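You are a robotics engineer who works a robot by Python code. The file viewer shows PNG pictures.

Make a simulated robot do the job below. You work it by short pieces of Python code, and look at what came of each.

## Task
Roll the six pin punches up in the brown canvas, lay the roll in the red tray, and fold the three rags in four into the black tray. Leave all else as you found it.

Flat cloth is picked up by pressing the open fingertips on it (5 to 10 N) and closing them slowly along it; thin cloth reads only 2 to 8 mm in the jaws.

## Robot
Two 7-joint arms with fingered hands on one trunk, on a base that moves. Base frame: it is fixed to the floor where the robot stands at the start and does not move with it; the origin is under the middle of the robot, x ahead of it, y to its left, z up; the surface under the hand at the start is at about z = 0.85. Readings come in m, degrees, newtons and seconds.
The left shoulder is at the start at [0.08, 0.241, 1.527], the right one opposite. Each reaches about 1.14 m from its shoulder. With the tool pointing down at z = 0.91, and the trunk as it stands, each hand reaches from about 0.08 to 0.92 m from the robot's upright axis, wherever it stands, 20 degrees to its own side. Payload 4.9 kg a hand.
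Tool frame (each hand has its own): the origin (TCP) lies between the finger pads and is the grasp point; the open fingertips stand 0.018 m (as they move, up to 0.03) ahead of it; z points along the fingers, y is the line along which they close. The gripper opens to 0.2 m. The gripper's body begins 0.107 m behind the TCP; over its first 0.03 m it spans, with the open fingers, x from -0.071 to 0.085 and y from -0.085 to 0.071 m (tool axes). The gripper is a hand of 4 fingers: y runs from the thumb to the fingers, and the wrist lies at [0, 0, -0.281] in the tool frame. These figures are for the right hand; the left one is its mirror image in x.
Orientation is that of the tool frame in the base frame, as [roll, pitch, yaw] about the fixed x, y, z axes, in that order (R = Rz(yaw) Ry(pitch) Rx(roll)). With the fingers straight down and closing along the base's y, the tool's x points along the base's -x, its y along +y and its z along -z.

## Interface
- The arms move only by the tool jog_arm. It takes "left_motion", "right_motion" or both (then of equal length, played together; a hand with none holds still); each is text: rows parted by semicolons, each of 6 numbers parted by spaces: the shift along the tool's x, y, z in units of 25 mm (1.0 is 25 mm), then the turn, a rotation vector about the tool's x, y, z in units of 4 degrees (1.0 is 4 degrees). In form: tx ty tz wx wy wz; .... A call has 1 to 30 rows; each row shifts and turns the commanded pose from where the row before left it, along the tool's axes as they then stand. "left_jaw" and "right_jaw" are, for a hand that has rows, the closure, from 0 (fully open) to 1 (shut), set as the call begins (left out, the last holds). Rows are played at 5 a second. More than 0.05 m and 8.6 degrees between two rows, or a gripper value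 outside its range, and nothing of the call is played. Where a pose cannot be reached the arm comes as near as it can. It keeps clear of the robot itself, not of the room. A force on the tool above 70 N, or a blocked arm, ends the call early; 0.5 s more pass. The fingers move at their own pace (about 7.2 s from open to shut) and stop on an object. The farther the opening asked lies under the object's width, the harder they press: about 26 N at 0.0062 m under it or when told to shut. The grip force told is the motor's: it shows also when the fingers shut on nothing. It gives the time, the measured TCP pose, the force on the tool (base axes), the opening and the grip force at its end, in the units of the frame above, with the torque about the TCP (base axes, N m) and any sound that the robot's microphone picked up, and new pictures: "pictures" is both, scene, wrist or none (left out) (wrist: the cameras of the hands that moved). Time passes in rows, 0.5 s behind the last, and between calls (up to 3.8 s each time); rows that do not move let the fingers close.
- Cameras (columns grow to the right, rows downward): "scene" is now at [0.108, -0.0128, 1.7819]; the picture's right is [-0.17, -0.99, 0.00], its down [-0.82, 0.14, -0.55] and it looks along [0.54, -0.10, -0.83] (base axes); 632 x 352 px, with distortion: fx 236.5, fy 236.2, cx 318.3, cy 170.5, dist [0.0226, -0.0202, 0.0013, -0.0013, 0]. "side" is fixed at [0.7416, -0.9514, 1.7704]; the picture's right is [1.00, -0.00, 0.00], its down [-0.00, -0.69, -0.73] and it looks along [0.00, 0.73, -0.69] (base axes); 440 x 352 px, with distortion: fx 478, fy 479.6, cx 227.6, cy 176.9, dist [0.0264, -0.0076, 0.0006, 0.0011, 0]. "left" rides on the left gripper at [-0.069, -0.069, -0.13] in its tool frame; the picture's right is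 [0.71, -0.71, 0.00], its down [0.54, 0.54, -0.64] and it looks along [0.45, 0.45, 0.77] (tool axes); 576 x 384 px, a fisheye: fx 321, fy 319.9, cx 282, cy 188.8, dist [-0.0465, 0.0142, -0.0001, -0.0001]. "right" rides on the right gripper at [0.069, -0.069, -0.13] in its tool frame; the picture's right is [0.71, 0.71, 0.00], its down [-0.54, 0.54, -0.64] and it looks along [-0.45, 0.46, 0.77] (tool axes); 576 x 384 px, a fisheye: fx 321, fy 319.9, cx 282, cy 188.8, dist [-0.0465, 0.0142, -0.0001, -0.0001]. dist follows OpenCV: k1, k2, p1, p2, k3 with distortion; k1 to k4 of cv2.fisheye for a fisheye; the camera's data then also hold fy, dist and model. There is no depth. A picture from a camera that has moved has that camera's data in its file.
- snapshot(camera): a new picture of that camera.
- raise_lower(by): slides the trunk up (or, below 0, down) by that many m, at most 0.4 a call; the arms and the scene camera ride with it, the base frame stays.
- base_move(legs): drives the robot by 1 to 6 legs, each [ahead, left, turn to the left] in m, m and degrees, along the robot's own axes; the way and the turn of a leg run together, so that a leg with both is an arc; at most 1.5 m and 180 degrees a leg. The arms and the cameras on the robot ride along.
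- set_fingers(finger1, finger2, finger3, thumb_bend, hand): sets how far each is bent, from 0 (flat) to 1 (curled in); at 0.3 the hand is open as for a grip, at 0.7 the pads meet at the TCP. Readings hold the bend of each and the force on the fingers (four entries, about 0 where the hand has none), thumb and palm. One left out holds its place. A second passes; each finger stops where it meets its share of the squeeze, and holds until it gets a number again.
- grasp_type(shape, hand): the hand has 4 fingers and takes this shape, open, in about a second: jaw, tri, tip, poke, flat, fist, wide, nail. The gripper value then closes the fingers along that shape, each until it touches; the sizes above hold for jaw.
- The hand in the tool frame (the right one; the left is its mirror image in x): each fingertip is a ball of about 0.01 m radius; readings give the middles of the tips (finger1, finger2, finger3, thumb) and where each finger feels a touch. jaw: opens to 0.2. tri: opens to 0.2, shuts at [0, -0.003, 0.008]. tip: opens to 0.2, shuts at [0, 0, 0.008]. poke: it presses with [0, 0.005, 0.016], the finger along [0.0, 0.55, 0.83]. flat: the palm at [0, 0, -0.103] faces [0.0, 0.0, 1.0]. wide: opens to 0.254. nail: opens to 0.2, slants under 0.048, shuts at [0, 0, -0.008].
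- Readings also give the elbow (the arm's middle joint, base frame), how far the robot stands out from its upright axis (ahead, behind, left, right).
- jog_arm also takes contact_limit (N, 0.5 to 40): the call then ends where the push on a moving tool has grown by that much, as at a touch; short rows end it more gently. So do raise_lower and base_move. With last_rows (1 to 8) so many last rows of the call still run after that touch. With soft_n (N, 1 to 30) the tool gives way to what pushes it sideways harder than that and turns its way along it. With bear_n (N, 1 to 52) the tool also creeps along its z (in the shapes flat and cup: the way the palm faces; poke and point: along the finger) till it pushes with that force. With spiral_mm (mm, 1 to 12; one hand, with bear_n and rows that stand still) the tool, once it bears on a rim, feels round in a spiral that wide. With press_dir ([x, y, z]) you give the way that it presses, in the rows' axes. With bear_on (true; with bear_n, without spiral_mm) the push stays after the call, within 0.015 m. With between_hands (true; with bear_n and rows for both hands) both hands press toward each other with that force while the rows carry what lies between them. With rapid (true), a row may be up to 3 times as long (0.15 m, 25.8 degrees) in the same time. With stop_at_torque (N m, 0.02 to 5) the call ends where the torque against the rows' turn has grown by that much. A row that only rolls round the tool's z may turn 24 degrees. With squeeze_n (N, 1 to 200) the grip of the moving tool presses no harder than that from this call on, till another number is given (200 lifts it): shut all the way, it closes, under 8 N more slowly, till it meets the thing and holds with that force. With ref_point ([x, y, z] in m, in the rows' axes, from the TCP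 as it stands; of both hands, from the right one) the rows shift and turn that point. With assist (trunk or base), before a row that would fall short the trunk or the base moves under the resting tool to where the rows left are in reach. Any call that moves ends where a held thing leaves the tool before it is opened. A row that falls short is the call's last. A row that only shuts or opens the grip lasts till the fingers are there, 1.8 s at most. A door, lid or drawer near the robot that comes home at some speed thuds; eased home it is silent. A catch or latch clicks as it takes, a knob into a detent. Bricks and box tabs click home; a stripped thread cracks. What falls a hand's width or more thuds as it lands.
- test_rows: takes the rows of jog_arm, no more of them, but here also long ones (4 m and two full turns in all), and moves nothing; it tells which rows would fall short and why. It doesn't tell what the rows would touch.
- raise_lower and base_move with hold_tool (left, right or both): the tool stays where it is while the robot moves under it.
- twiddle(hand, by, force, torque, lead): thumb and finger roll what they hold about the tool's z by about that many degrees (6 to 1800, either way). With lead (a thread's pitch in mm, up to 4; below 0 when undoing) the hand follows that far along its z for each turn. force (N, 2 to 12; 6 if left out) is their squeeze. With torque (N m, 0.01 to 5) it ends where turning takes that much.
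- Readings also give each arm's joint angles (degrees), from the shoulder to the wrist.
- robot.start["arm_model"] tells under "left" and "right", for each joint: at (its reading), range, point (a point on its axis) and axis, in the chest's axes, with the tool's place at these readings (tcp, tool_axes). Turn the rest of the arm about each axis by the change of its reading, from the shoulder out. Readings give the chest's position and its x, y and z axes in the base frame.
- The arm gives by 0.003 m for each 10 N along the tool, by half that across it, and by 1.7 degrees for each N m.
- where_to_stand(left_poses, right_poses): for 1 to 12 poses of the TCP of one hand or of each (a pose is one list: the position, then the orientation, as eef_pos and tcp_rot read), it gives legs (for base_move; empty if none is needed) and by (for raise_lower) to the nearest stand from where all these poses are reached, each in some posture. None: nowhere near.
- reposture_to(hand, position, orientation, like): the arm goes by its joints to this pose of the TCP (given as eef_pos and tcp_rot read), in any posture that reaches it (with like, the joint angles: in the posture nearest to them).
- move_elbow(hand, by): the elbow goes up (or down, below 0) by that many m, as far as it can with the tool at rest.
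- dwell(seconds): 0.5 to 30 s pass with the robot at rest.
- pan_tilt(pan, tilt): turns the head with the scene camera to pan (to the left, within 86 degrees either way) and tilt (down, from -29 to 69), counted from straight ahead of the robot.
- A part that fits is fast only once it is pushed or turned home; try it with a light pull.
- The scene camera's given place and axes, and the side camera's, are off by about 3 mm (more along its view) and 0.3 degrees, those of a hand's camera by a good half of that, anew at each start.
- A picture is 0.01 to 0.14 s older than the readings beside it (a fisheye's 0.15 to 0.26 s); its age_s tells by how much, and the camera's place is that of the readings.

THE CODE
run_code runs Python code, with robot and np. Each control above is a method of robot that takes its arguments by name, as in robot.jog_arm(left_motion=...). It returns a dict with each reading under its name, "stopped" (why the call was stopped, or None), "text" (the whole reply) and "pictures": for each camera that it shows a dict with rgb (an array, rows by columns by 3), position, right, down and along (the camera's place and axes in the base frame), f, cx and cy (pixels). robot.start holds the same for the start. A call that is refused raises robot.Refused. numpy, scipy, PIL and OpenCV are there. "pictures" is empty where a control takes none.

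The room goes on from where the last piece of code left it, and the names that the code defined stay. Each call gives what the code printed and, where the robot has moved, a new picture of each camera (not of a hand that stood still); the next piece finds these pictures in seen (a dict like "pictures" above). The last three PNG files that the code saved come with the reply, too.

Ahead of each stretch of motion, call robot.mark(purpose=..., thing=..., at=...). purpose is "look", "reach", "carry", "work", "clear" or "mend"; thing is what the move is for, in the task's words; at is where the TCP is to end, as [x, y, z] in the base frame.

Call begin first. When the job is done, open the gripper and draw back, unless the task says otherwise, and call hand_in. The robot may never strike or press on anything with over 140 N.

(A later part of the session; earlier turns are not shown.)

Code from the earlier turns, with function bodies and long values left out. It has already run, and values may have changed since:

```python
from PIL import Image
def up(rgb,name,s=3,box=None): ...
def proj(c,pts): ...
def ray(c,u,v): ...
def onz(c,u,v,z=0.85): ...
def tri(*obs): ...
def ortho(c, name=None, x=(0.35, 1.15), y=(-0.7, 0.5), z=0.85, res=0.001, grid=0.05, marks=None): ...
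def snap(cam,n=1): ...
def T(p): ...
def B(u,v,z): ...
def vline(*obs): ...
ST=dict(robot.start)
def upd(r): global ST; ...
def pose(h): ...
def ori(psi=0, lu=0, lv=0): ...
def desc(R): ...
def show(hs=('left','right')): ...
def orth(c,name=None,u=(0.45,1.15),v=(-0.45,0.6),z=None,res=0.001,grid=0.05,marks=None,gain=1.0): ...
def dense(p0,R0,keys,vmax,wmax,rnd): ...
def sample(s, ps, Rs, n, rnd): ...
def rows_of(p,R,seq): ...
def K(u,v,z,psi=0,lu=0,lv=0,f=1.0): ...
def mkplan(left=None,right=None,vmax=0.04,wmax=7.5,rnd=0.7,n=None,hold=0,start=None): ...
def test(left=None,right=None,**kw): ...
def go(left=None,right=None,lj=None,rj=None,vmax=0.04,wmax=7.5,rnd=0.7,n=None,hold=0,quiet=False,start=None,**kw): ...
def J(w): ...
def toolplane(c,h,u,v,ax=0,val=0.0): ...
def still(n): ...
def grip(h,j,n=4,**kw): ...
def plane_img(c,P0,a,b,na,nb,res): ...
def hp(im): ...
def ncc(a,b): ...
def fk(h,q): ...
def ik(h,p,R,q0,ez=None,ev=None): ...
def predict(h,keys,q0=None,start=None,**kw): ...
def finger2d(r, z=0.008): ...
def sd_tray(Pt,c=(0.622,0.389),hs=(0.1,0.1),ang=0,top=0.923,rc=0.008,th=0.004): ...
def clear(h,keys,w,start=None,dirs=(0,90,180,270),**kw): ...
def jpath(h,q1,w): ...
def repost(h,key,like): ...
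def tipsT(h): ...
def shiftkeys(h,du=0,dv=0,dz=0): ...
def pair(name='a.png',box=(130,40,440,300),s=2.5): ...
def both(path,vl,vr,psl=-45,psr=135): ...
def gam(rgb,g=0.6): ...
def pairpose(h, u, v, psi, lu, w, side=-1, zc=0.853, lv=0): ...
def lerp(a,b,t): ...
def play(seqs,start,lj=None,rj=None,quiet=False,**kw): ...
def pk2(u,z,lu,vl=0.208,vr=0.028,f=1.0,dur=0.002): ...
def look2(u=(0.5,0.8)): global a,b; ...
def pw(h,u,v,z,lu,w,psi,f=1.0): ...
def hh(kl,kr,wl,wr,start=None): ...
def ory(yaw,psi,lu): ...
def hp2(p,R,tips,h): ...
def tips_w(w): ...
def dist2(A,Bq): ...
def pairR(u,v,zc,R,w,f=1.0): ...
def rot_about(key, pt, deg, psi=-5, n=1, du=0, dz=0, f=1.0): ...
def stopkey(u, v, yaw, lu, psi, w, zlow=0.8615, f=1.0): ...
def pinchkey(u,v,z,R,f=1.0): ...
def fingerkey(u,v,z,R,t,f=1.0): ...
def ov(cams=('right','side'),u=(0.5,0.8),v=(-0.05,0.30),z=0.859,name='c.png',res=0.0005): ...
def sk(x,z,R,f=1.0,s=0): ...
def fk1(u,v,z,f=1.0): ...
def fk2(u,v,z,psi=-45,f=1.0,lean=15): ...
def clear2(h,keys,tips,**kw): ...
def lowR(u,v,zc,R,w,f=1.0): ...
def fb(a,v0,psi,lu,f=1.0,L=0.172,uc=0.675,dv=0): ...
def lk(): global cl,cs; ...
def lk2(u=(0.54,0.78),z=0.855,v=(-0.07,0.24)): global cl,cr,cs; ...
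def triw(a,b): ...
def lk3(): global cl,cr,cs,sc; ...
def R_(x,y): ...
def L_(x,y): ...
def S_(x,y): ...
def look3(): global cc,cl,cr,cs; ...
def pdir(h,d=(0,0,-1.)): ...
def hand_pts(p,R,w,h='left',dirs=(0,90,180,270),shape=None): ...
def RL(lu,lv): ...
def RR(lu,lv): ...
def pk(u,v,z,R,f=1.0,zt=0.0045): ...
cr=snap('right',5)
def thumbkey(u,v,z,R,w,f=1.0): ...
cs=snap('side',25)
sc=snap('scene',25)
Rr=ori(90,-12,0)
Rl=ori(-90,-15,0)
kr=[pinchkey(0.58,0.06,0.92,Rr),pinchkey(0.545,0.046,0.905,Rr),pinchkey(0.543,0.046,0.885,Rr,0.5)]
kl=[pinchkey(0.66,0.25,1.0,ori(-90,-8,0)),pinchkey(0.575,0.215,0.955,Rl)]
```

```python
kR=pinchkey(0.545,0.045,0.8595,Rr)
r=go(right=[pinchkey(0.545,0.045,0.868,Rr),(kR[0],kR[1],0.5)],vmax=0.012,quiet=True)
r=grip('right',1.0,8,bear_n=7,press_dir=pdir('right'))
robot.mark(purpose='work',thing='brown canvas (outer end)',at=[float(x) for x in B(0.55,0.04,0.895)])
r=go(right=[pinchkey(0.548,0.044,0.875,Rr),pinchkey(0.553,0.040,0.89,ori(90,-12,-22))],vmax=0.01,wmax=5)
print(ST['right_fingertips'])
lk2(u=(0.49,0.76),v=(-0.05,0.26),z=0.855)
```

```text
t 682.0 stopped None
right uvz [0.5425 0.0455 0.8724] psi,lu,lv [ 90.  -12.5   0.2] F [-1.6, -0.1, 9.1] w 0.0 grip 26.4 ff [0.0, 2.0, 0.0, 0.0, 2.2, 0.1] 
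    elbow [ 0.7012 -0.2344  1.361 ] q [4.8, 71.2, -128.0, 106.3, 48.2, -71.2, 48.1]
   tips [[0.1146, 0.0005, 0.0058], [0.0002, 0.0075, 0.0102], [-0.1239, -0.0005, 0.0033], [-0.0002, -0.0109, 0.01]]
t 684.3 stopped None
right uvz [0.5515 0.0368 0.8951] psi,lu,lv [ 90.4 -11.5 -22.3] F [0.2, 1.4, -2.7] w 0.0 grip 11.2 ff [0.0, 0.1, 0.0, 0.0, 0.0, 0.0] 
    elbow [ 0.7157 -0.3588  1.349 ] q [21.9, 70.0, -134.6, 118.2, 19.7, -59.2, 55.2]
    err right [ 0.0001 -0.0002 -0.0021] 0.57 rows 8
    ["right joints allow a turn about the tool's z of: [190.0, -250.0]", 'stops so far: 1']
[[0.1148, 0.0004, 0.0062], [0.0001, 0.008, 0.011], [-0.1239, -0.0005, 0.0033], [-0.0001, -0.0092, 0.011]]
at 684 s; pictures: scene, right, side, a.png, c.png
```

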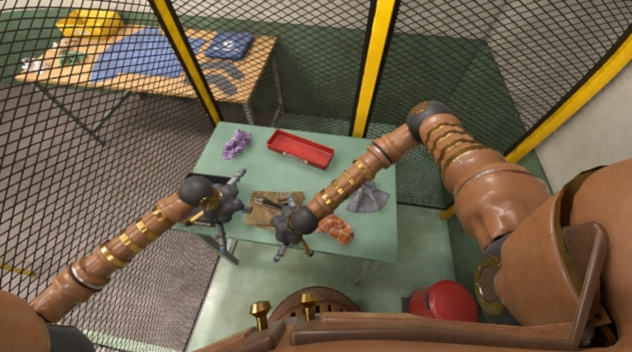

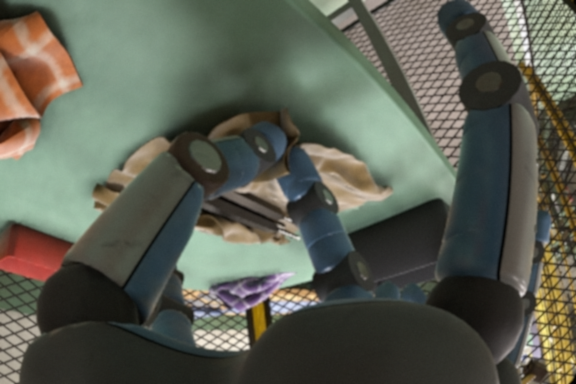

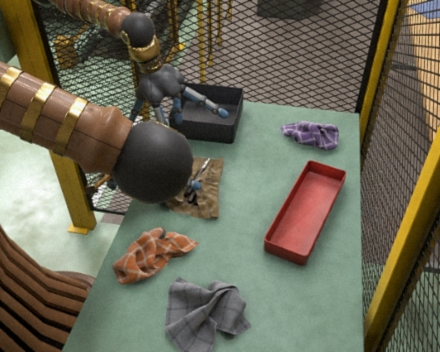

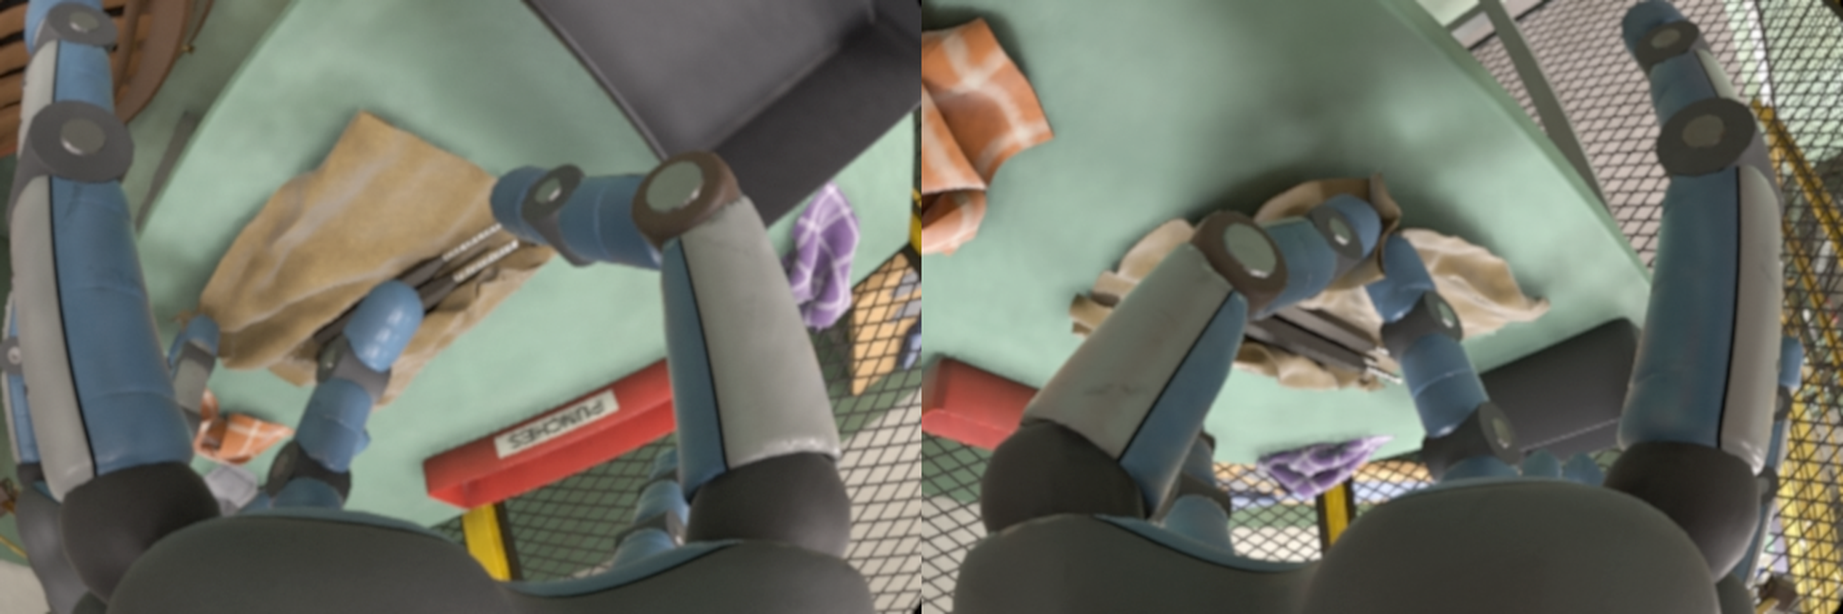

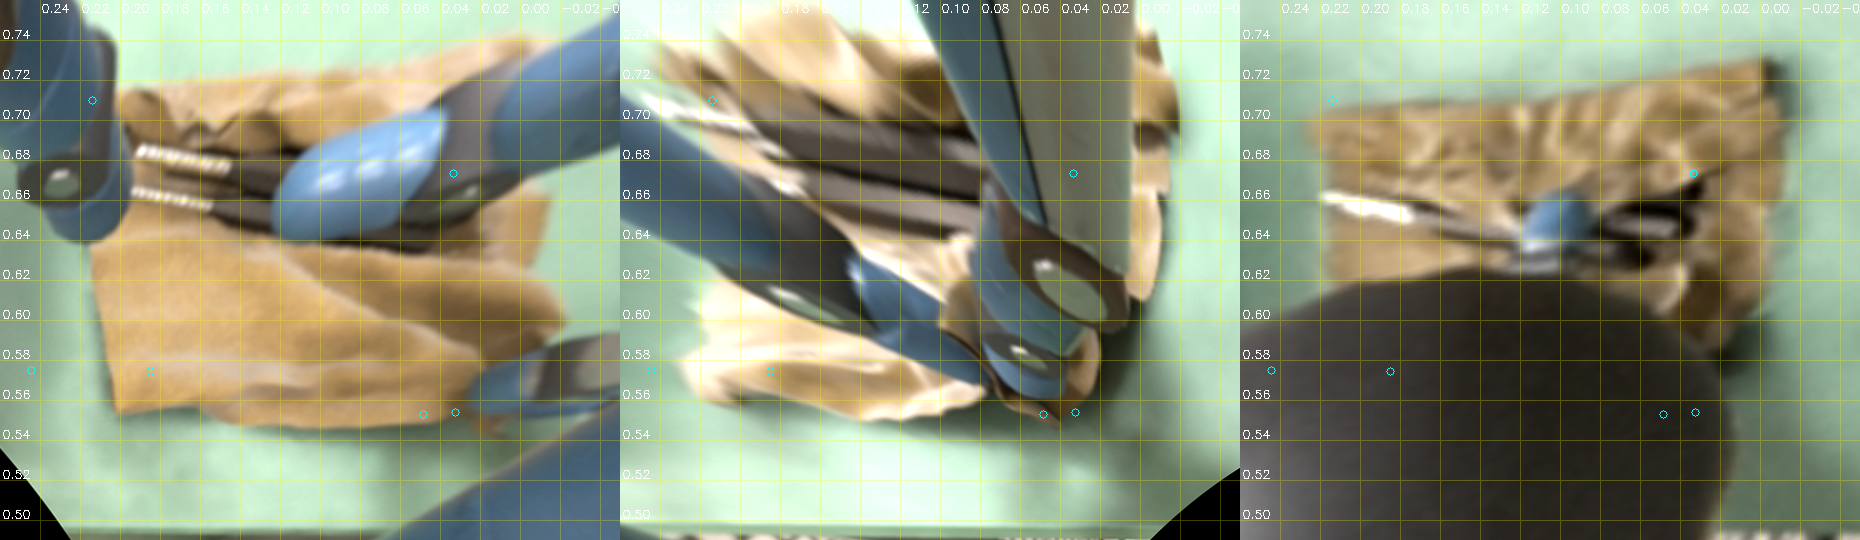

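```python
robot.mark(purpose='reach',thing='brown canvas (outer end)',at=[float(x) for x in B(0.566,0.168,0.868)])
Rr2=ori(90,-12,-30)
kr=[pinchkey(0.551,0.042,0.884,Rr2),pinchkey(0.551,0.043,0.884,Rr2,0.01)]
kL=pinchkey(0.566,0.168,0.8594,Rl)
kl=[pinchkey(0.568,0.18,0.915,Rl),pinchkey(0.566,0.168,0.885,Rl),pinchkey(0.566,0.168,0.868,Rl,0.6),(kL[0],kL[1],0.25)]
hh(kl,kr,0.04,0.0);clear('left',kl,0.04);predict('left',kl)
r=go(left=kl,right=kr,lj=J(0.035),vmax=0.025)
print(tipsT('left'))
kL2=pinchkey(0.566,0.168,0.8605,Rl)
r=go(left=[kL2],right=[pinchkey(0.551,0.054,0.882,Rr2)],lj=1.0,n=8,hold=2,start={'left':kL[:2]})
print(ST['left_fingertips'])
lk3()
```

```text
hand-hand mm [54. 33. 17. 15. 16. 16.]
left clearance mm black,red,table,lfence,bfence [ 36.4 213.7 -19.6 267.4 410.7] at rows [0 5 5 0 0]
left pred elbow v range 0.3978 0.4288 end [0.1505 0.3978 1.1952] q [  79.   45. -127.  117.   25.  -75.  -51.] maxerr 0.0
t 686.0 stopped None
left uvz [0.5645 0.168  0.8696] psi,lu,lv [-90.  -15.1   0.2] F [-0.4, -0.3, 9.0] w 0.0363 grip 0.1 ff [0.0, 2.0, 0.0, 0.0, 4.0, 0.0] 
    elbow [0.149  0.3991 1.197 ] q [79.4, 45.2, -127.0, 117.8, 25.1, -75.1, -51.0]
right uvz [0.5494 0.0389 0.8907] psi,lu,lv [ 89.5 -12.2 -30.1] F [2.8, 0.5, -2.9] w 0.0 grip 11.9 ff [0.0, 0.1, 0.0, 0.0, 0.0, 0.1] 
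    elbow [ 0.7018 -0.4     1.325 ] q [27.7, 66.8, -137.6, 118.5, 7.2, -55.0, 58.3]
    err left [0.0005 0.     0.0025] 0.22 rows 8
    err right [-0.     -0.0002 -0.0001] 0.48 rows 8
    ["left joints allow a turn about the tool's z of: [180.0, -240.0]", "right joints allow a turn about the tool's z of: [190.0, -250.0]", 'stops so far: 1']
[array([0.4204, 0.169 , 0.8443]), array([0.5666, 0.1415, 0.862 ]), array([0.7019, 0.1677, 0.9202]), array([0.5665, 0.1955, 0.8619])]
t 689.9 stopped None
left uvz [0.5636 0.167  0.8721] psi,lu,lv [-90.1 -15.1   0.5] F [-0.8, -1.1, 10.3] w 0.0 grip 26.0 ff [0.0, 10.3, 0.1, 0.0, 0.0, 0.0] 
    elbow [0.1479 0.3999 1.198 ] q [79.5, 45.4, -127.0, 118.2, 25.5, -75.1, -51.0]
right uvz [0.5497 0.0498 0.8883] psi,lu,lv [ 90.1 -12.  -29.6] F [1.5, -0.3, -1.8] w 0.0 grip 11.5 ff [0.1, 0.0, 0.1, 0.1, 0.0, 0.0] 
    elbow [ 0.7026 -0.3876  1.324 ] q [25.9, 66.6, -136.5, 117.2, 8.9, -54.9, 57.6]
    err left [-0.0003 -0.001   0.0039] 0.51 rows 10
    err right [ 0.0002 -0.0002 -0.0005] 0.42 rows 10
    ["left joints allow a turn about the tool's z of: [180.0, -240.0]", "right joints allow a turn about the tool's z of: [190.0, -250.0]", 'stops so far: 1']
[[-0.1155, 0.0, 0.0057], [0.0012, 0.0069, 0.01], [0.1285, 0.0, 0.0015], [-0.0007, -0.0109, 0.0092]]
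at 690 s; pictures: scene, right, left, side, a.png, b.png, c.png
```

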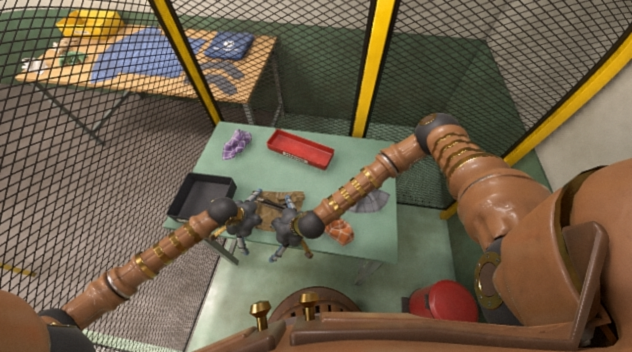

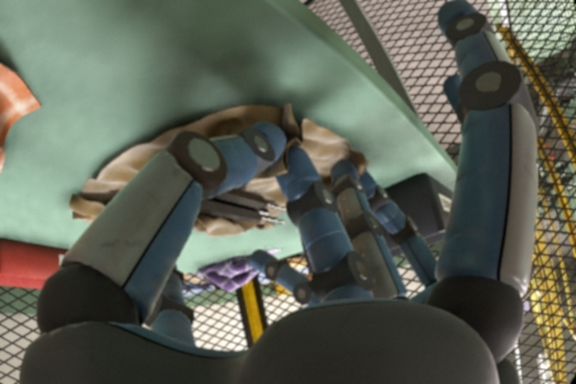

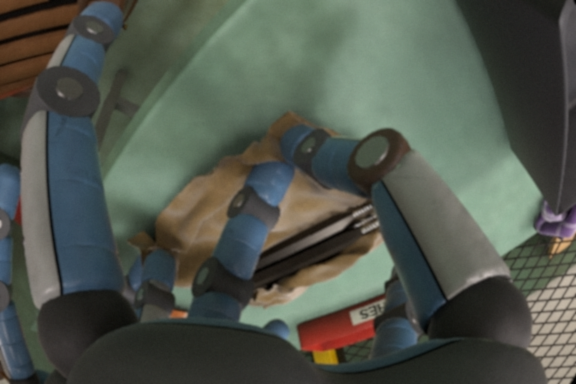

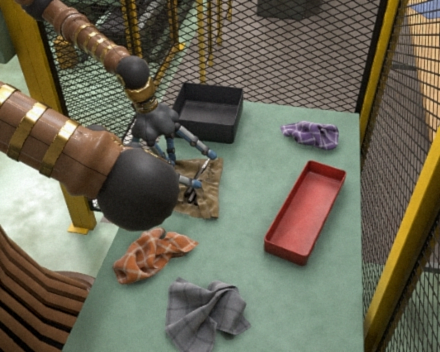

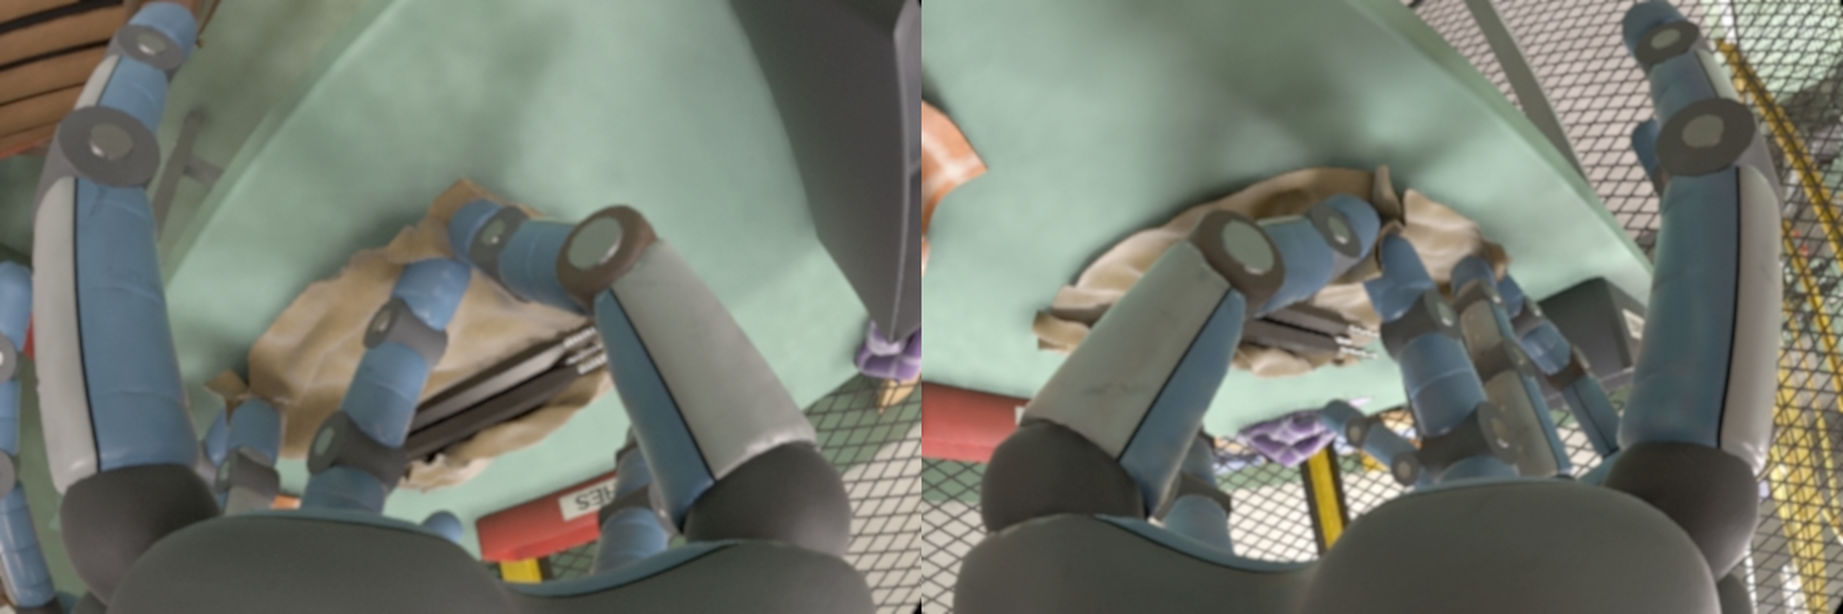

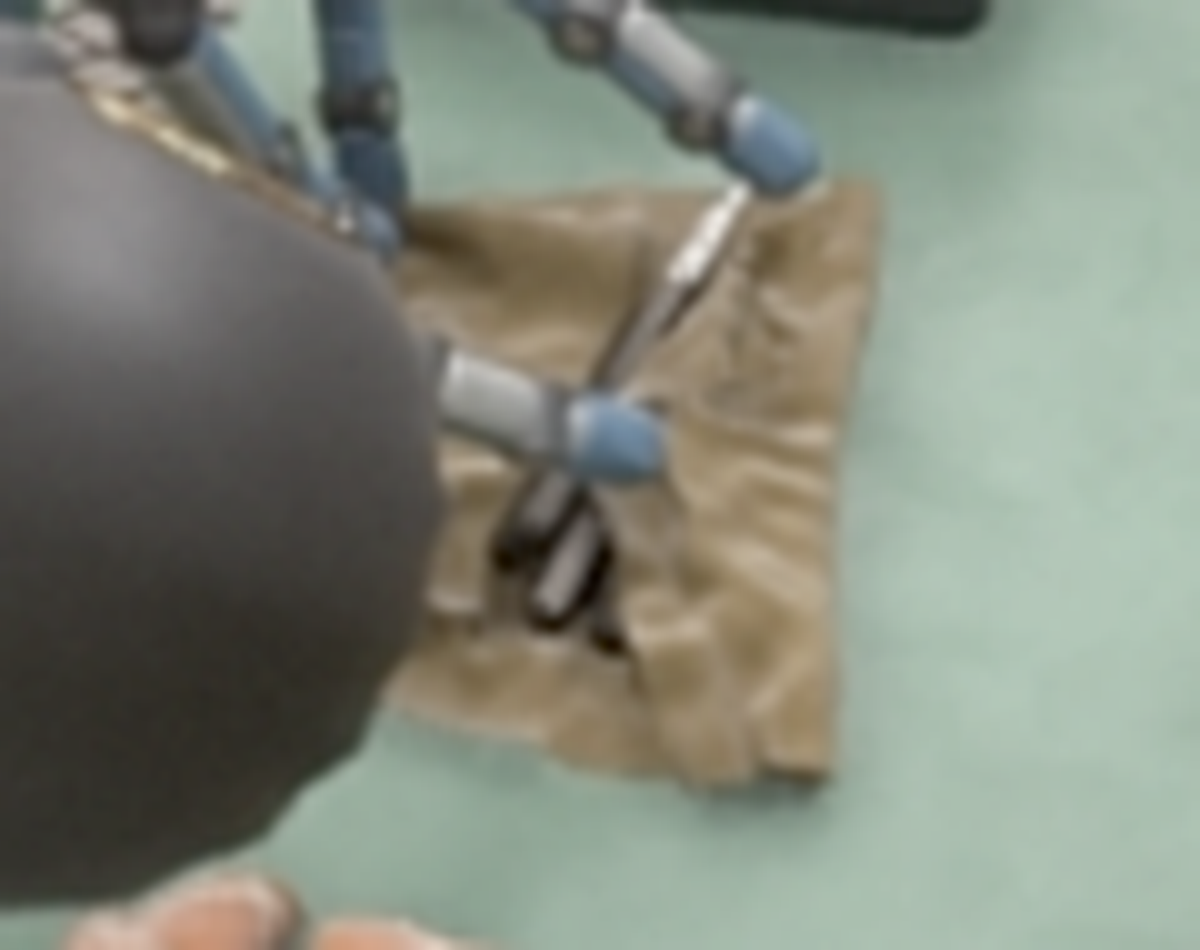

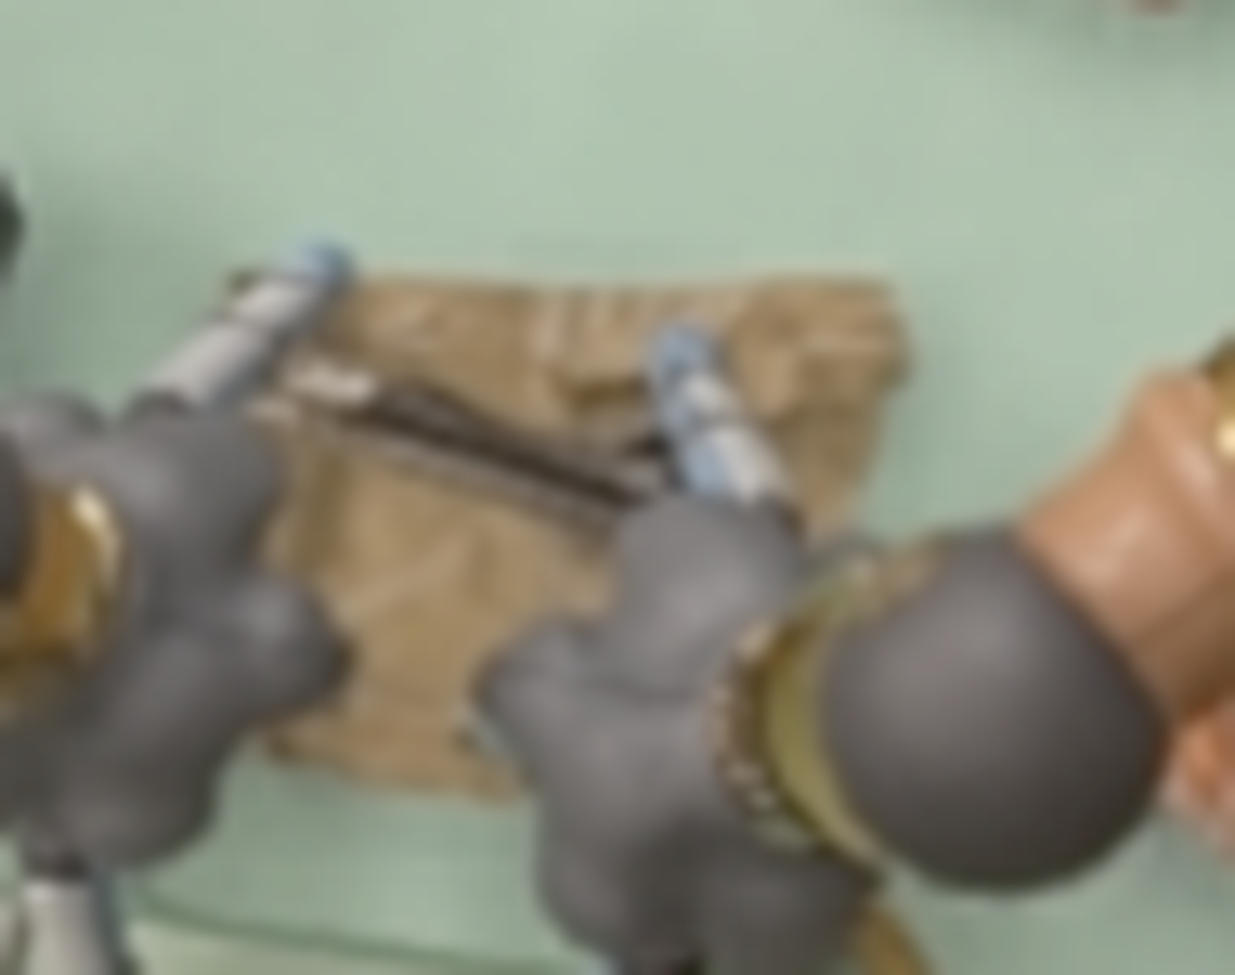

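```python
robot.mark(purpose='work',thing='brown canvas (outer end)',at=[float(x) for x in B(0.72,0.11,0.89)])
ang=[165,145,120,95,70,50]
lus=[-13,-10,-5,0,5,8];lvl=[5,12,18,20,20,20];lvr=[-28,-25,-23,-22,-22,-22]
vl=[0.168,0.169,0.171,0.172,0.172,0.172];vr=[0.053,0.052,0.051,0.05,0.048,0.046]
rad=[0.088,0.087,0.085,0.082,0.078,0.075]
kl=[pinchkey(0.655+q*np.cos(np.radians(a)),v,0.858+q*np.sin(np.radians(a)),RL(lu,lv)) for a,q,v,lu,lv in zip(ang,rad,vl,lus,lvl)]
kr=[pinchkey(0.639+q*np.cos(np.radians(a)),v,max(0.86+q*np.sin(np.radians(a)),0.886),RR(lu,lv)) for a,q,v,lu,lv in zip(ang,rad,vr,lus,lvr)]
hh(kl,kr,0,0);clear('left',kl,0);clear('right',kr,0);ql=predict('left',kl);qr=predict('right',kr)
r=go(left=kl,right=kr,vmax=0.014,start={'left':kL2[:2]})
print(tipsT('left'),tipsT('right'))
lk3()
```

```text
hand-hand mm [10. 16. 21. 24. 28. 31. 32.]
left clearance mm black,red,table,lfence,bfence [ 36.6  73.9  -3.  255.7 268.8] at rows [6 6 0 6 6]
right clearance mm black,red,table,lfence,bfence [200.2  54.7  17.7 468.6 284.8] at rows [0 6 0 3 6]
left pred elbow v range 0.3895 0.417 end [0.3509 0.3895 1.252 ] q [ 44.  52. -91.  82.  74. -85. -71.] maxerr 0.0
right pred elbow v range -0.3799 -0.3251 end [ 0.7476 -0.337   1.4922] q [  19.   89. -138.   98.   88.  -19.    6.] maxerr 0.0
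t 694.2 stopped None
left uvz [0.704  0.1741 0.9234] psi,lu,lv [-89.9   7.6  20.3] F [-0.6, -0.3, 1.2] w 0.0 grip 12.1 ff [0.0, 0.0, 0.1, 0.1, 0.0, 0.0] 
    elbow [0.3433 0.3927 1.248 ] q [46.1, 51.2, -91.4, 84.1, 73.1, -84.8, -69.8]
right uvz [0.6881 0.0437 0.9242] psi,lu,lv [ 90.1   7.8 -22.2] F [0.8, 2.1, -0.1] w 0.0 grip 11.4 ff [0.1, 0.0, 0.0, 0.0, 0.1, 0.0] 
    elbow [ 0.7491 -0.3639  1.469 ] q [22.3, 86.1, -134.1, 100.1, 80.8, -24.5, 8.4]
    err left [-0.0003 -0.0006  0.0005] 0.45 rows 16
    err right [-0.0002  0.0007 -0.0006] 0.26 rows 16
    ["left joints allow a turn about the tool's z of: [100.0, -260.0]", "right joints allow a turn about the tool's z of: [210.0, -180.0]", 'stops so far: 1']
[array([0.5894, 0.175 , 0.9332]), array([0.7037, 0.1643, 0.915 ]), array([0.8323, 0.1705, 0.9057]), array([0.7019, 0.1811, 0.9112])] [array([0.5735, 0.0433, 0.9338]), array([0.6867, 0.0553, 0.9171]), array([0.8104, 0.0479, 0.9046]), array([0.6865, 0.0393, 0.9106])]
at 694 s; pictures: scene, right, left, side, a.png, b.png, c.png
```

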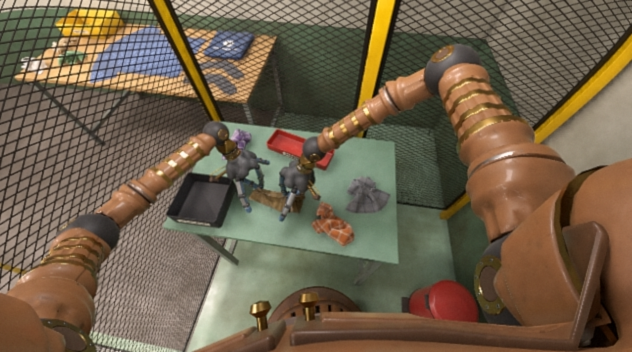

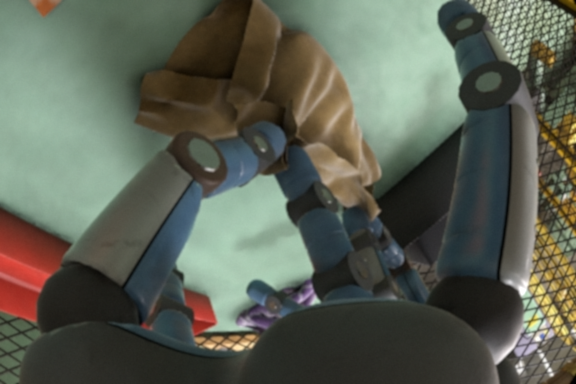

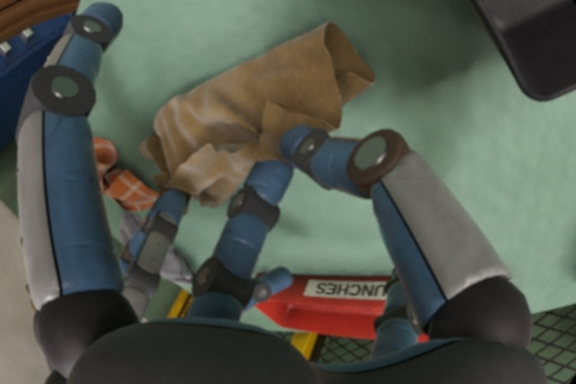

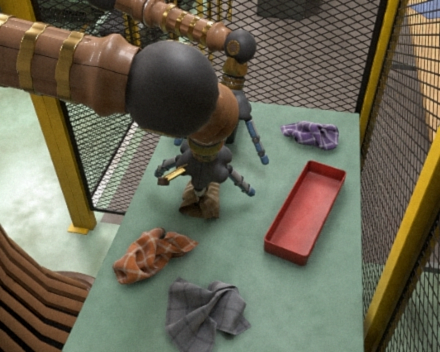

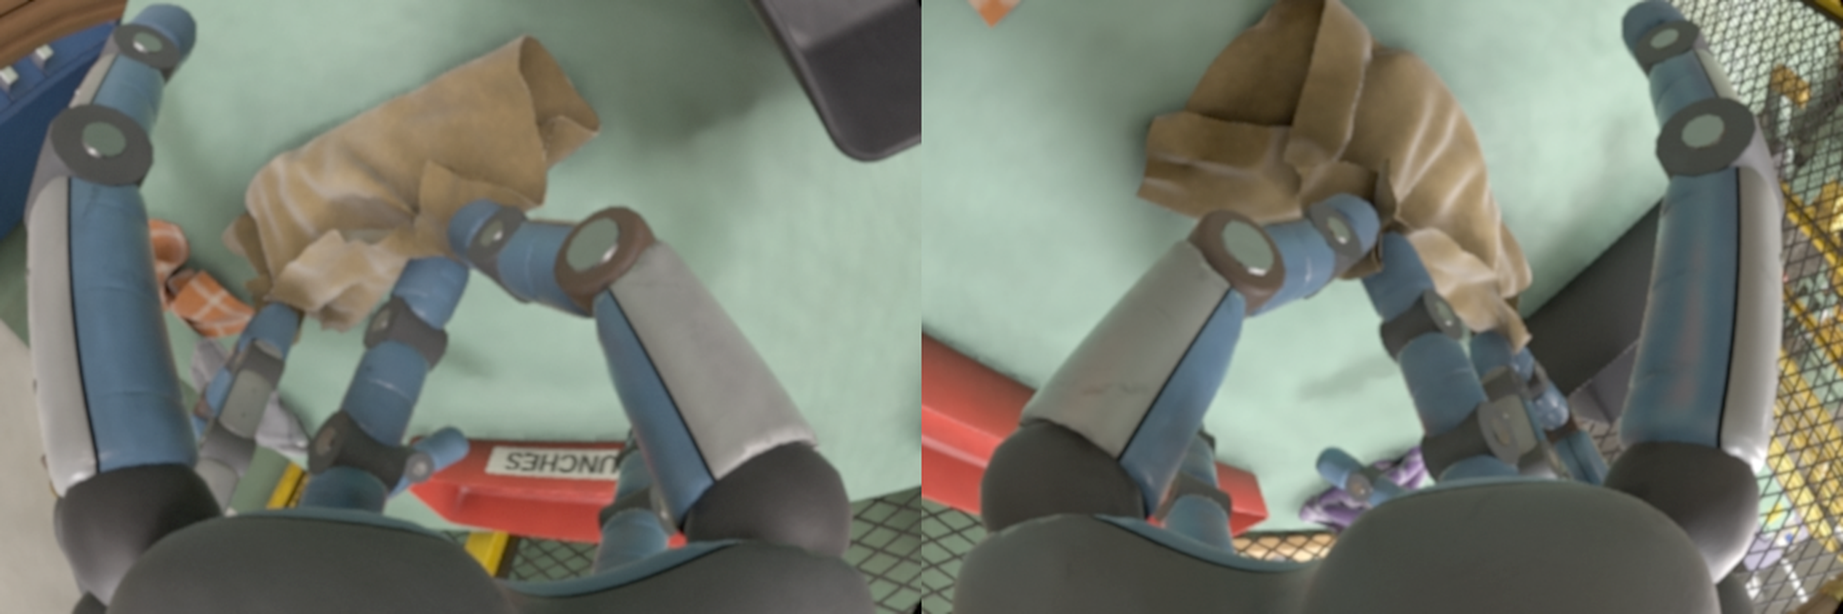

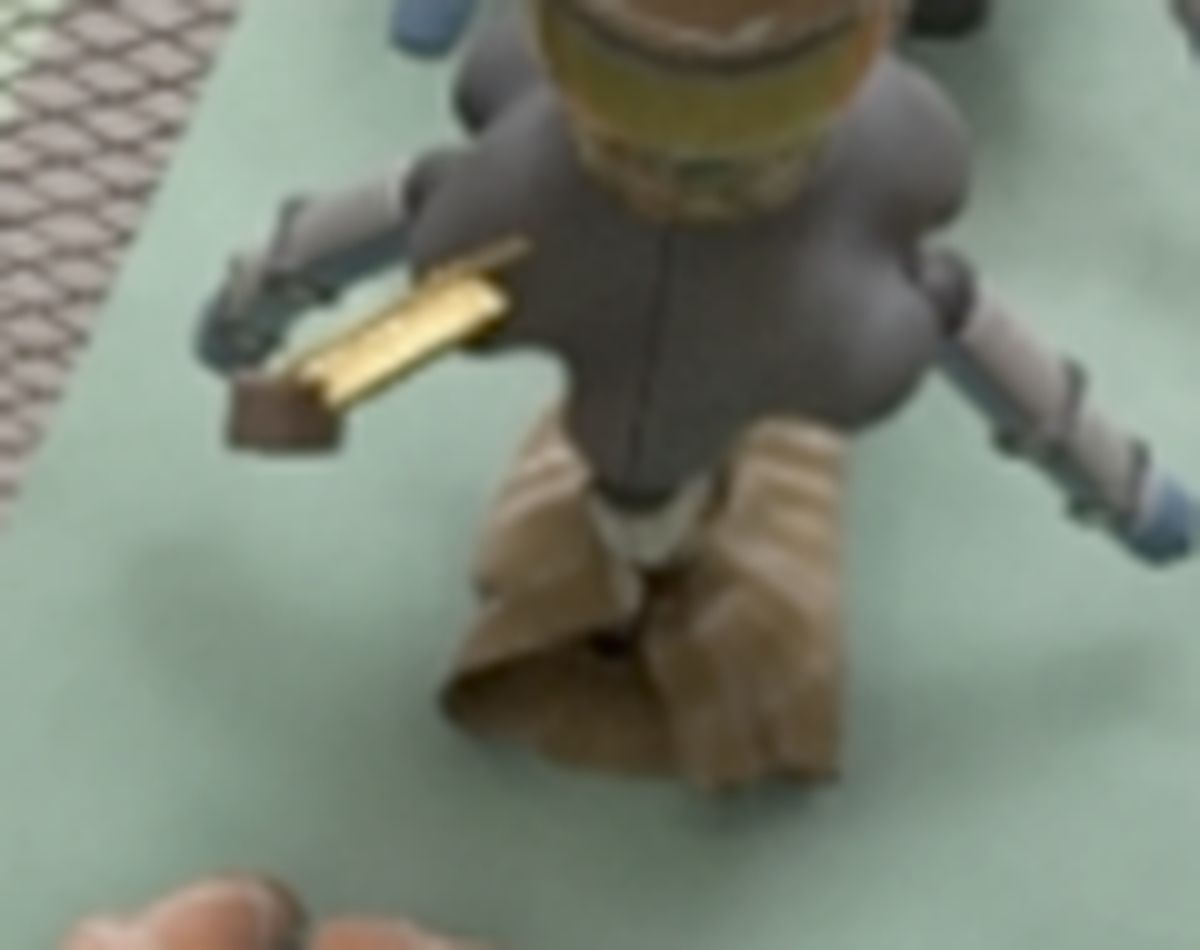

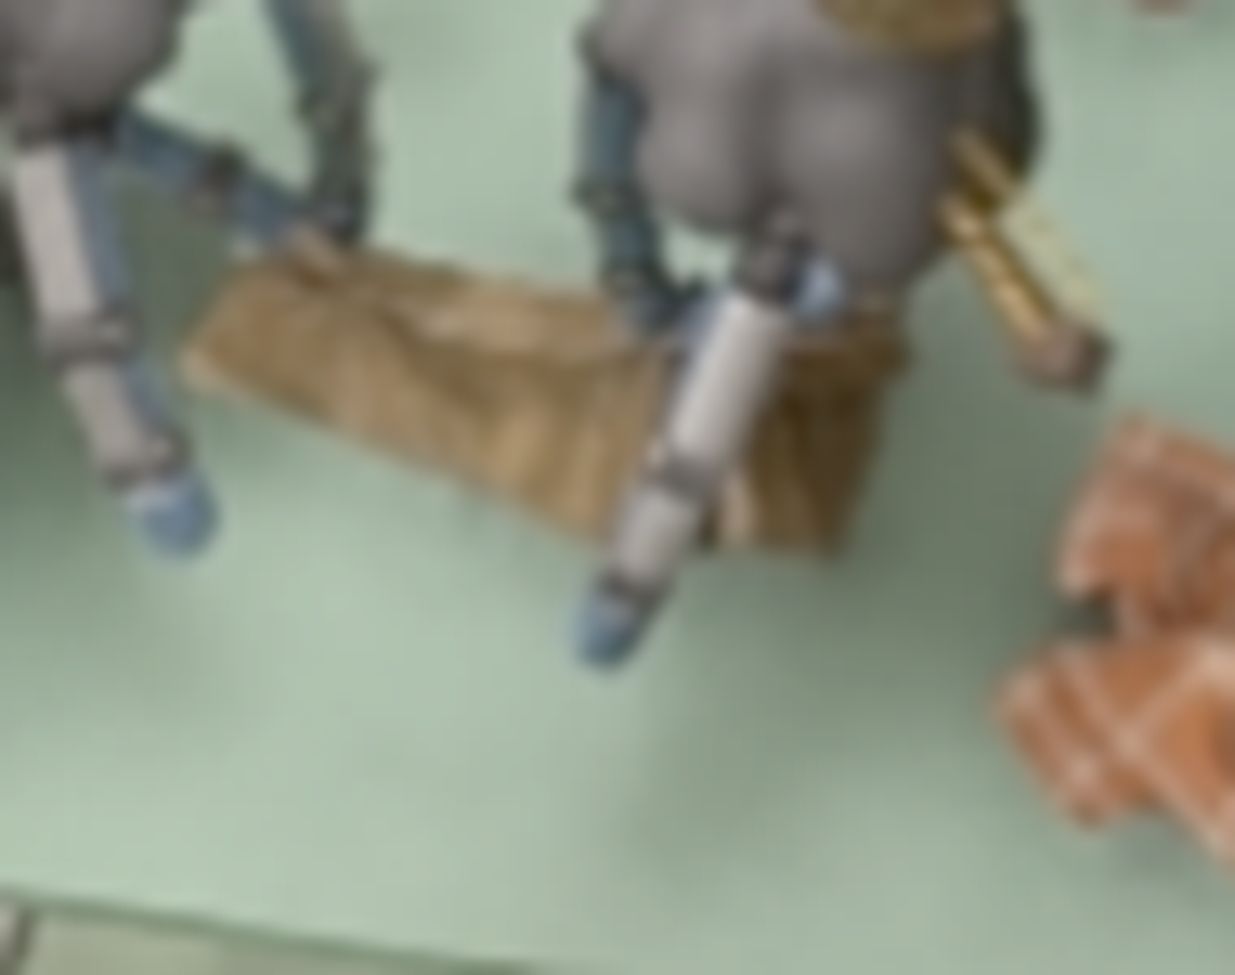

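```python
kl3=[pinchkey(0.718,0.171,0.897,RL(6,20)),pinchkey(0.729,0.169,0.88,RL(3,20))]
kr3=[pinchkey(0.708,0.043,0.905,RR(7,-22)),pinchkey(0.725,0.040,0.893,RR(5,-22))]
r=go(left=kl3,right=kr3,vmax=0.008)
cl=snap('left',4);cr=snap('right',4);sc=snap('scene',16)
up(np.hstack([gam(cl['rgb'],0.7),gam(cr['rgb'],0.7)]),'a.png',1.6)
Image.fromarray(np.hstack([orth(c,None,u=(0.6,0.8),v=(-0.04,0.28),z=0.862,res=0.0005,gain=1.4,grid=0.02,marks=tipsT('left')+tipsT('right')) for c in (cl,cr,sc)])).save('c.png')
```

```text
t 696.4 stopped None
left uvz [0.7291 0.1725 0.8875] psi,lu,lv [-90.2   3.2  19.7] F [0.8, -0.8, 1.6] w 0.0 grip 11.9 ff [0.1, 0.0, 0.0, 0.1, 0.0, 0.0] 
    elbow [0.3491 0.3775 1.237 ] q [44.3, 49.3, -91.3, 79.6, 69.6, -78.7, -72.9]
right uvz [0.7253 0.0363 0.9009] psi,lu,lv [ 90.1   5.2 -21.8] F [-0.8, 1.2, 0.1] w 0.0 grip 11.8 ff [0.0, 0.0, 0.1, 0.1, 0.1, 0.1] 
    elbow [ 0.7392 -0.3932  1.424 ] q [26.4, 79.8, -129.5, 95.0, 78.1, -30.3, 2.0]
    err left [-0.0003  0.0008 -0.    ] 0.41 rows 8
    err right [-0.0004 -0.0007  0.0005] 0.25 rows 8
    ["left joints allow a turn about the tool's z of: [100.0, -260.0]", "right joints allow a turn about the tool's z of: [210.0, -170.0]", 'stops so far: 1']
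at 696 s; pictures: scene, right, left, side, a.png, c.png
```

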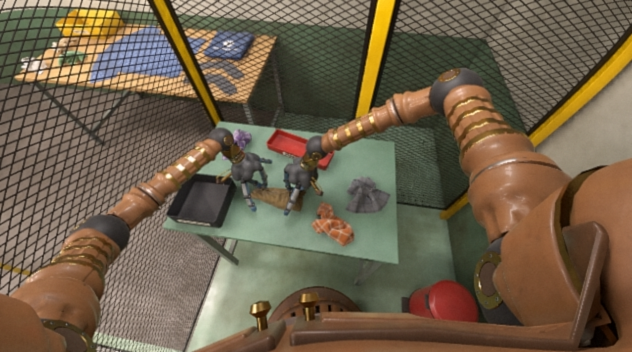

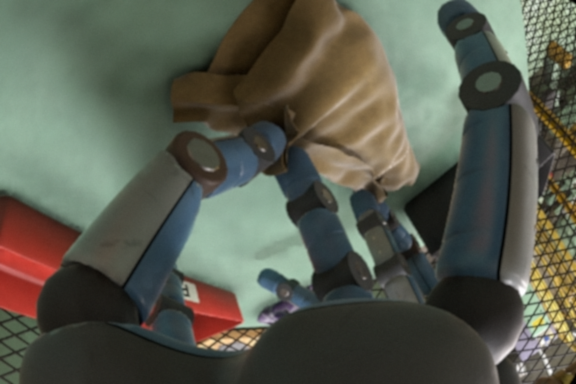

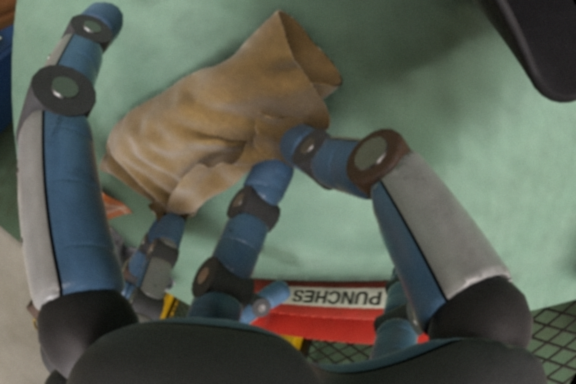

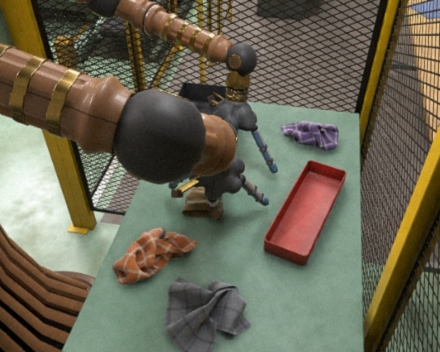

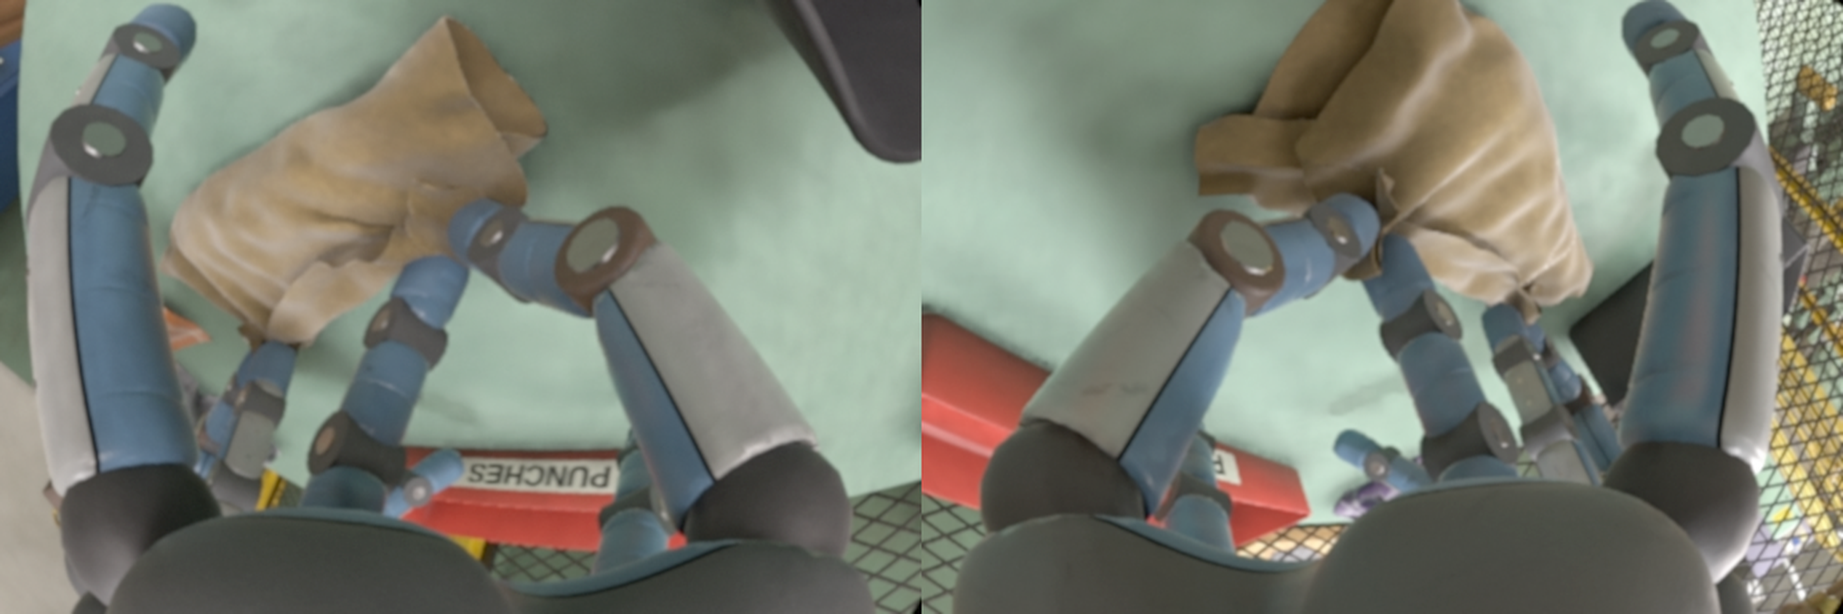

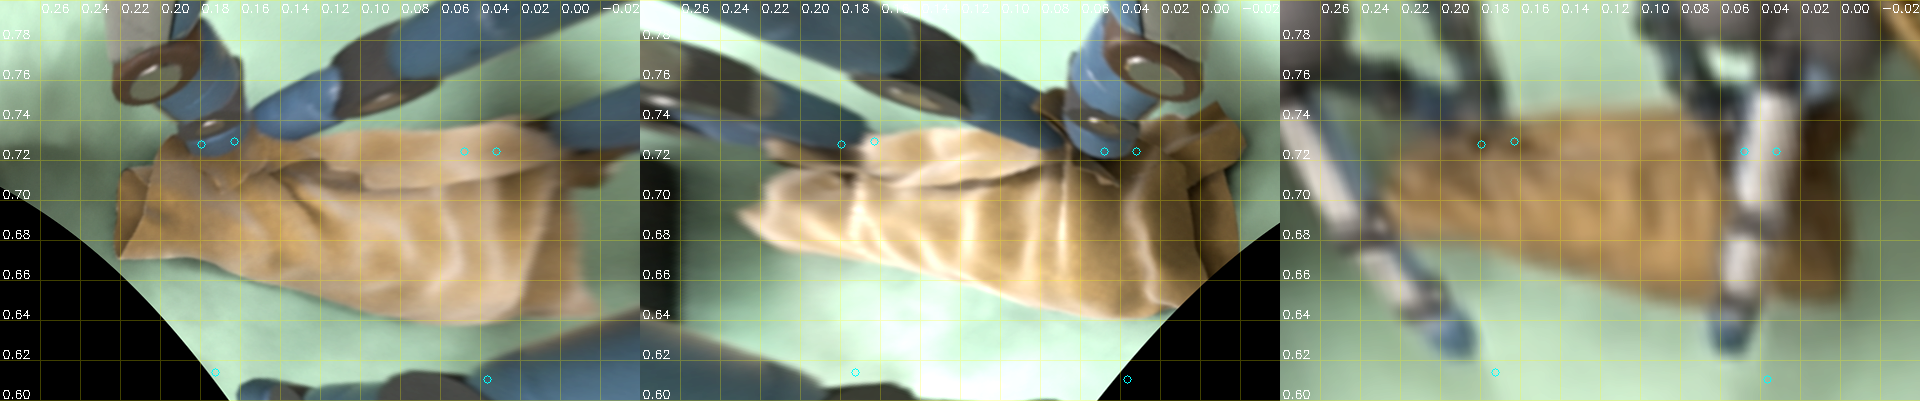

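```python
kr3=[pinchkey(0.740,0.038,0.887,RR(4,-22))]
kl3=[pinchkey(0.730,0.168,0.877,RL(2,20))]
r=go(left=kl3,right=kr3,vmax=0.005)
cl=snap('left',4);cr=snap('right',4);sc=snap('scene',16);cs=snap('side',12)
up(np.hstack([gam(cl['rgb'],0.7),gam(cr['rgb'],0.7)]),'a.png',1.6)
up(gam(cs['rgb'],0.7),'b.png',10,(160,160,255,235))
Image.fromarray(np.hstack([orth(c,None,u=(0.6,0.8),v=(-0.04,0.28),z=0.862,res=0.0005,gain=1.4,grid=0.02,marks=tipsT('left')+tipsT('right')) for c in (cl,cr,sc)])).save('c.png')
```

```text
t 698.1 stopped None
left uvz [0.7307 0.1707 0.884 ] psi,lu,lv [-89.8   2.2  20.1] F [1.1, -1.3, 3.2] w 0.0 grip 12.0 ff [0.1, 0.1, 0.0, 0.0, 0.0, 0.1] 
    elbow [0.3452 0.3768 1.233 ] q [44.8, 48.7, -91.3, 79.9, 69.2, -77.7, -73.0]
right uvz [0.7403 0.0354 0.8941] psi,lu,lv [ 90.2   4.  -22.3] F [1.3, -0.6, 0.0] w 0.0 grip 11.9 ff [0.1, 0.0, 0.0, 0.0, 0.1, 0.2] 
    elbow [ 0.7333 -0.4054  1.404 ] q [28.4, 77.0, -127.0, 93.3, 76.2, -32.6, -0.3]
    err left [ 0.0004 -0.     -0.0005] 0.3 rows 6
    err right [-0.0003  0.0004 -0.0003] 0.31 rows 6
    ["left joints allow a turn about the tool's z of: [100.0, -260.0]", "right joints allow a turn about the tool's z of: [210.0, -170.0]", 'stops so far: 1']
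at 698 s; pictures: scene, right, left, side, a.png, b.png, c.png
```

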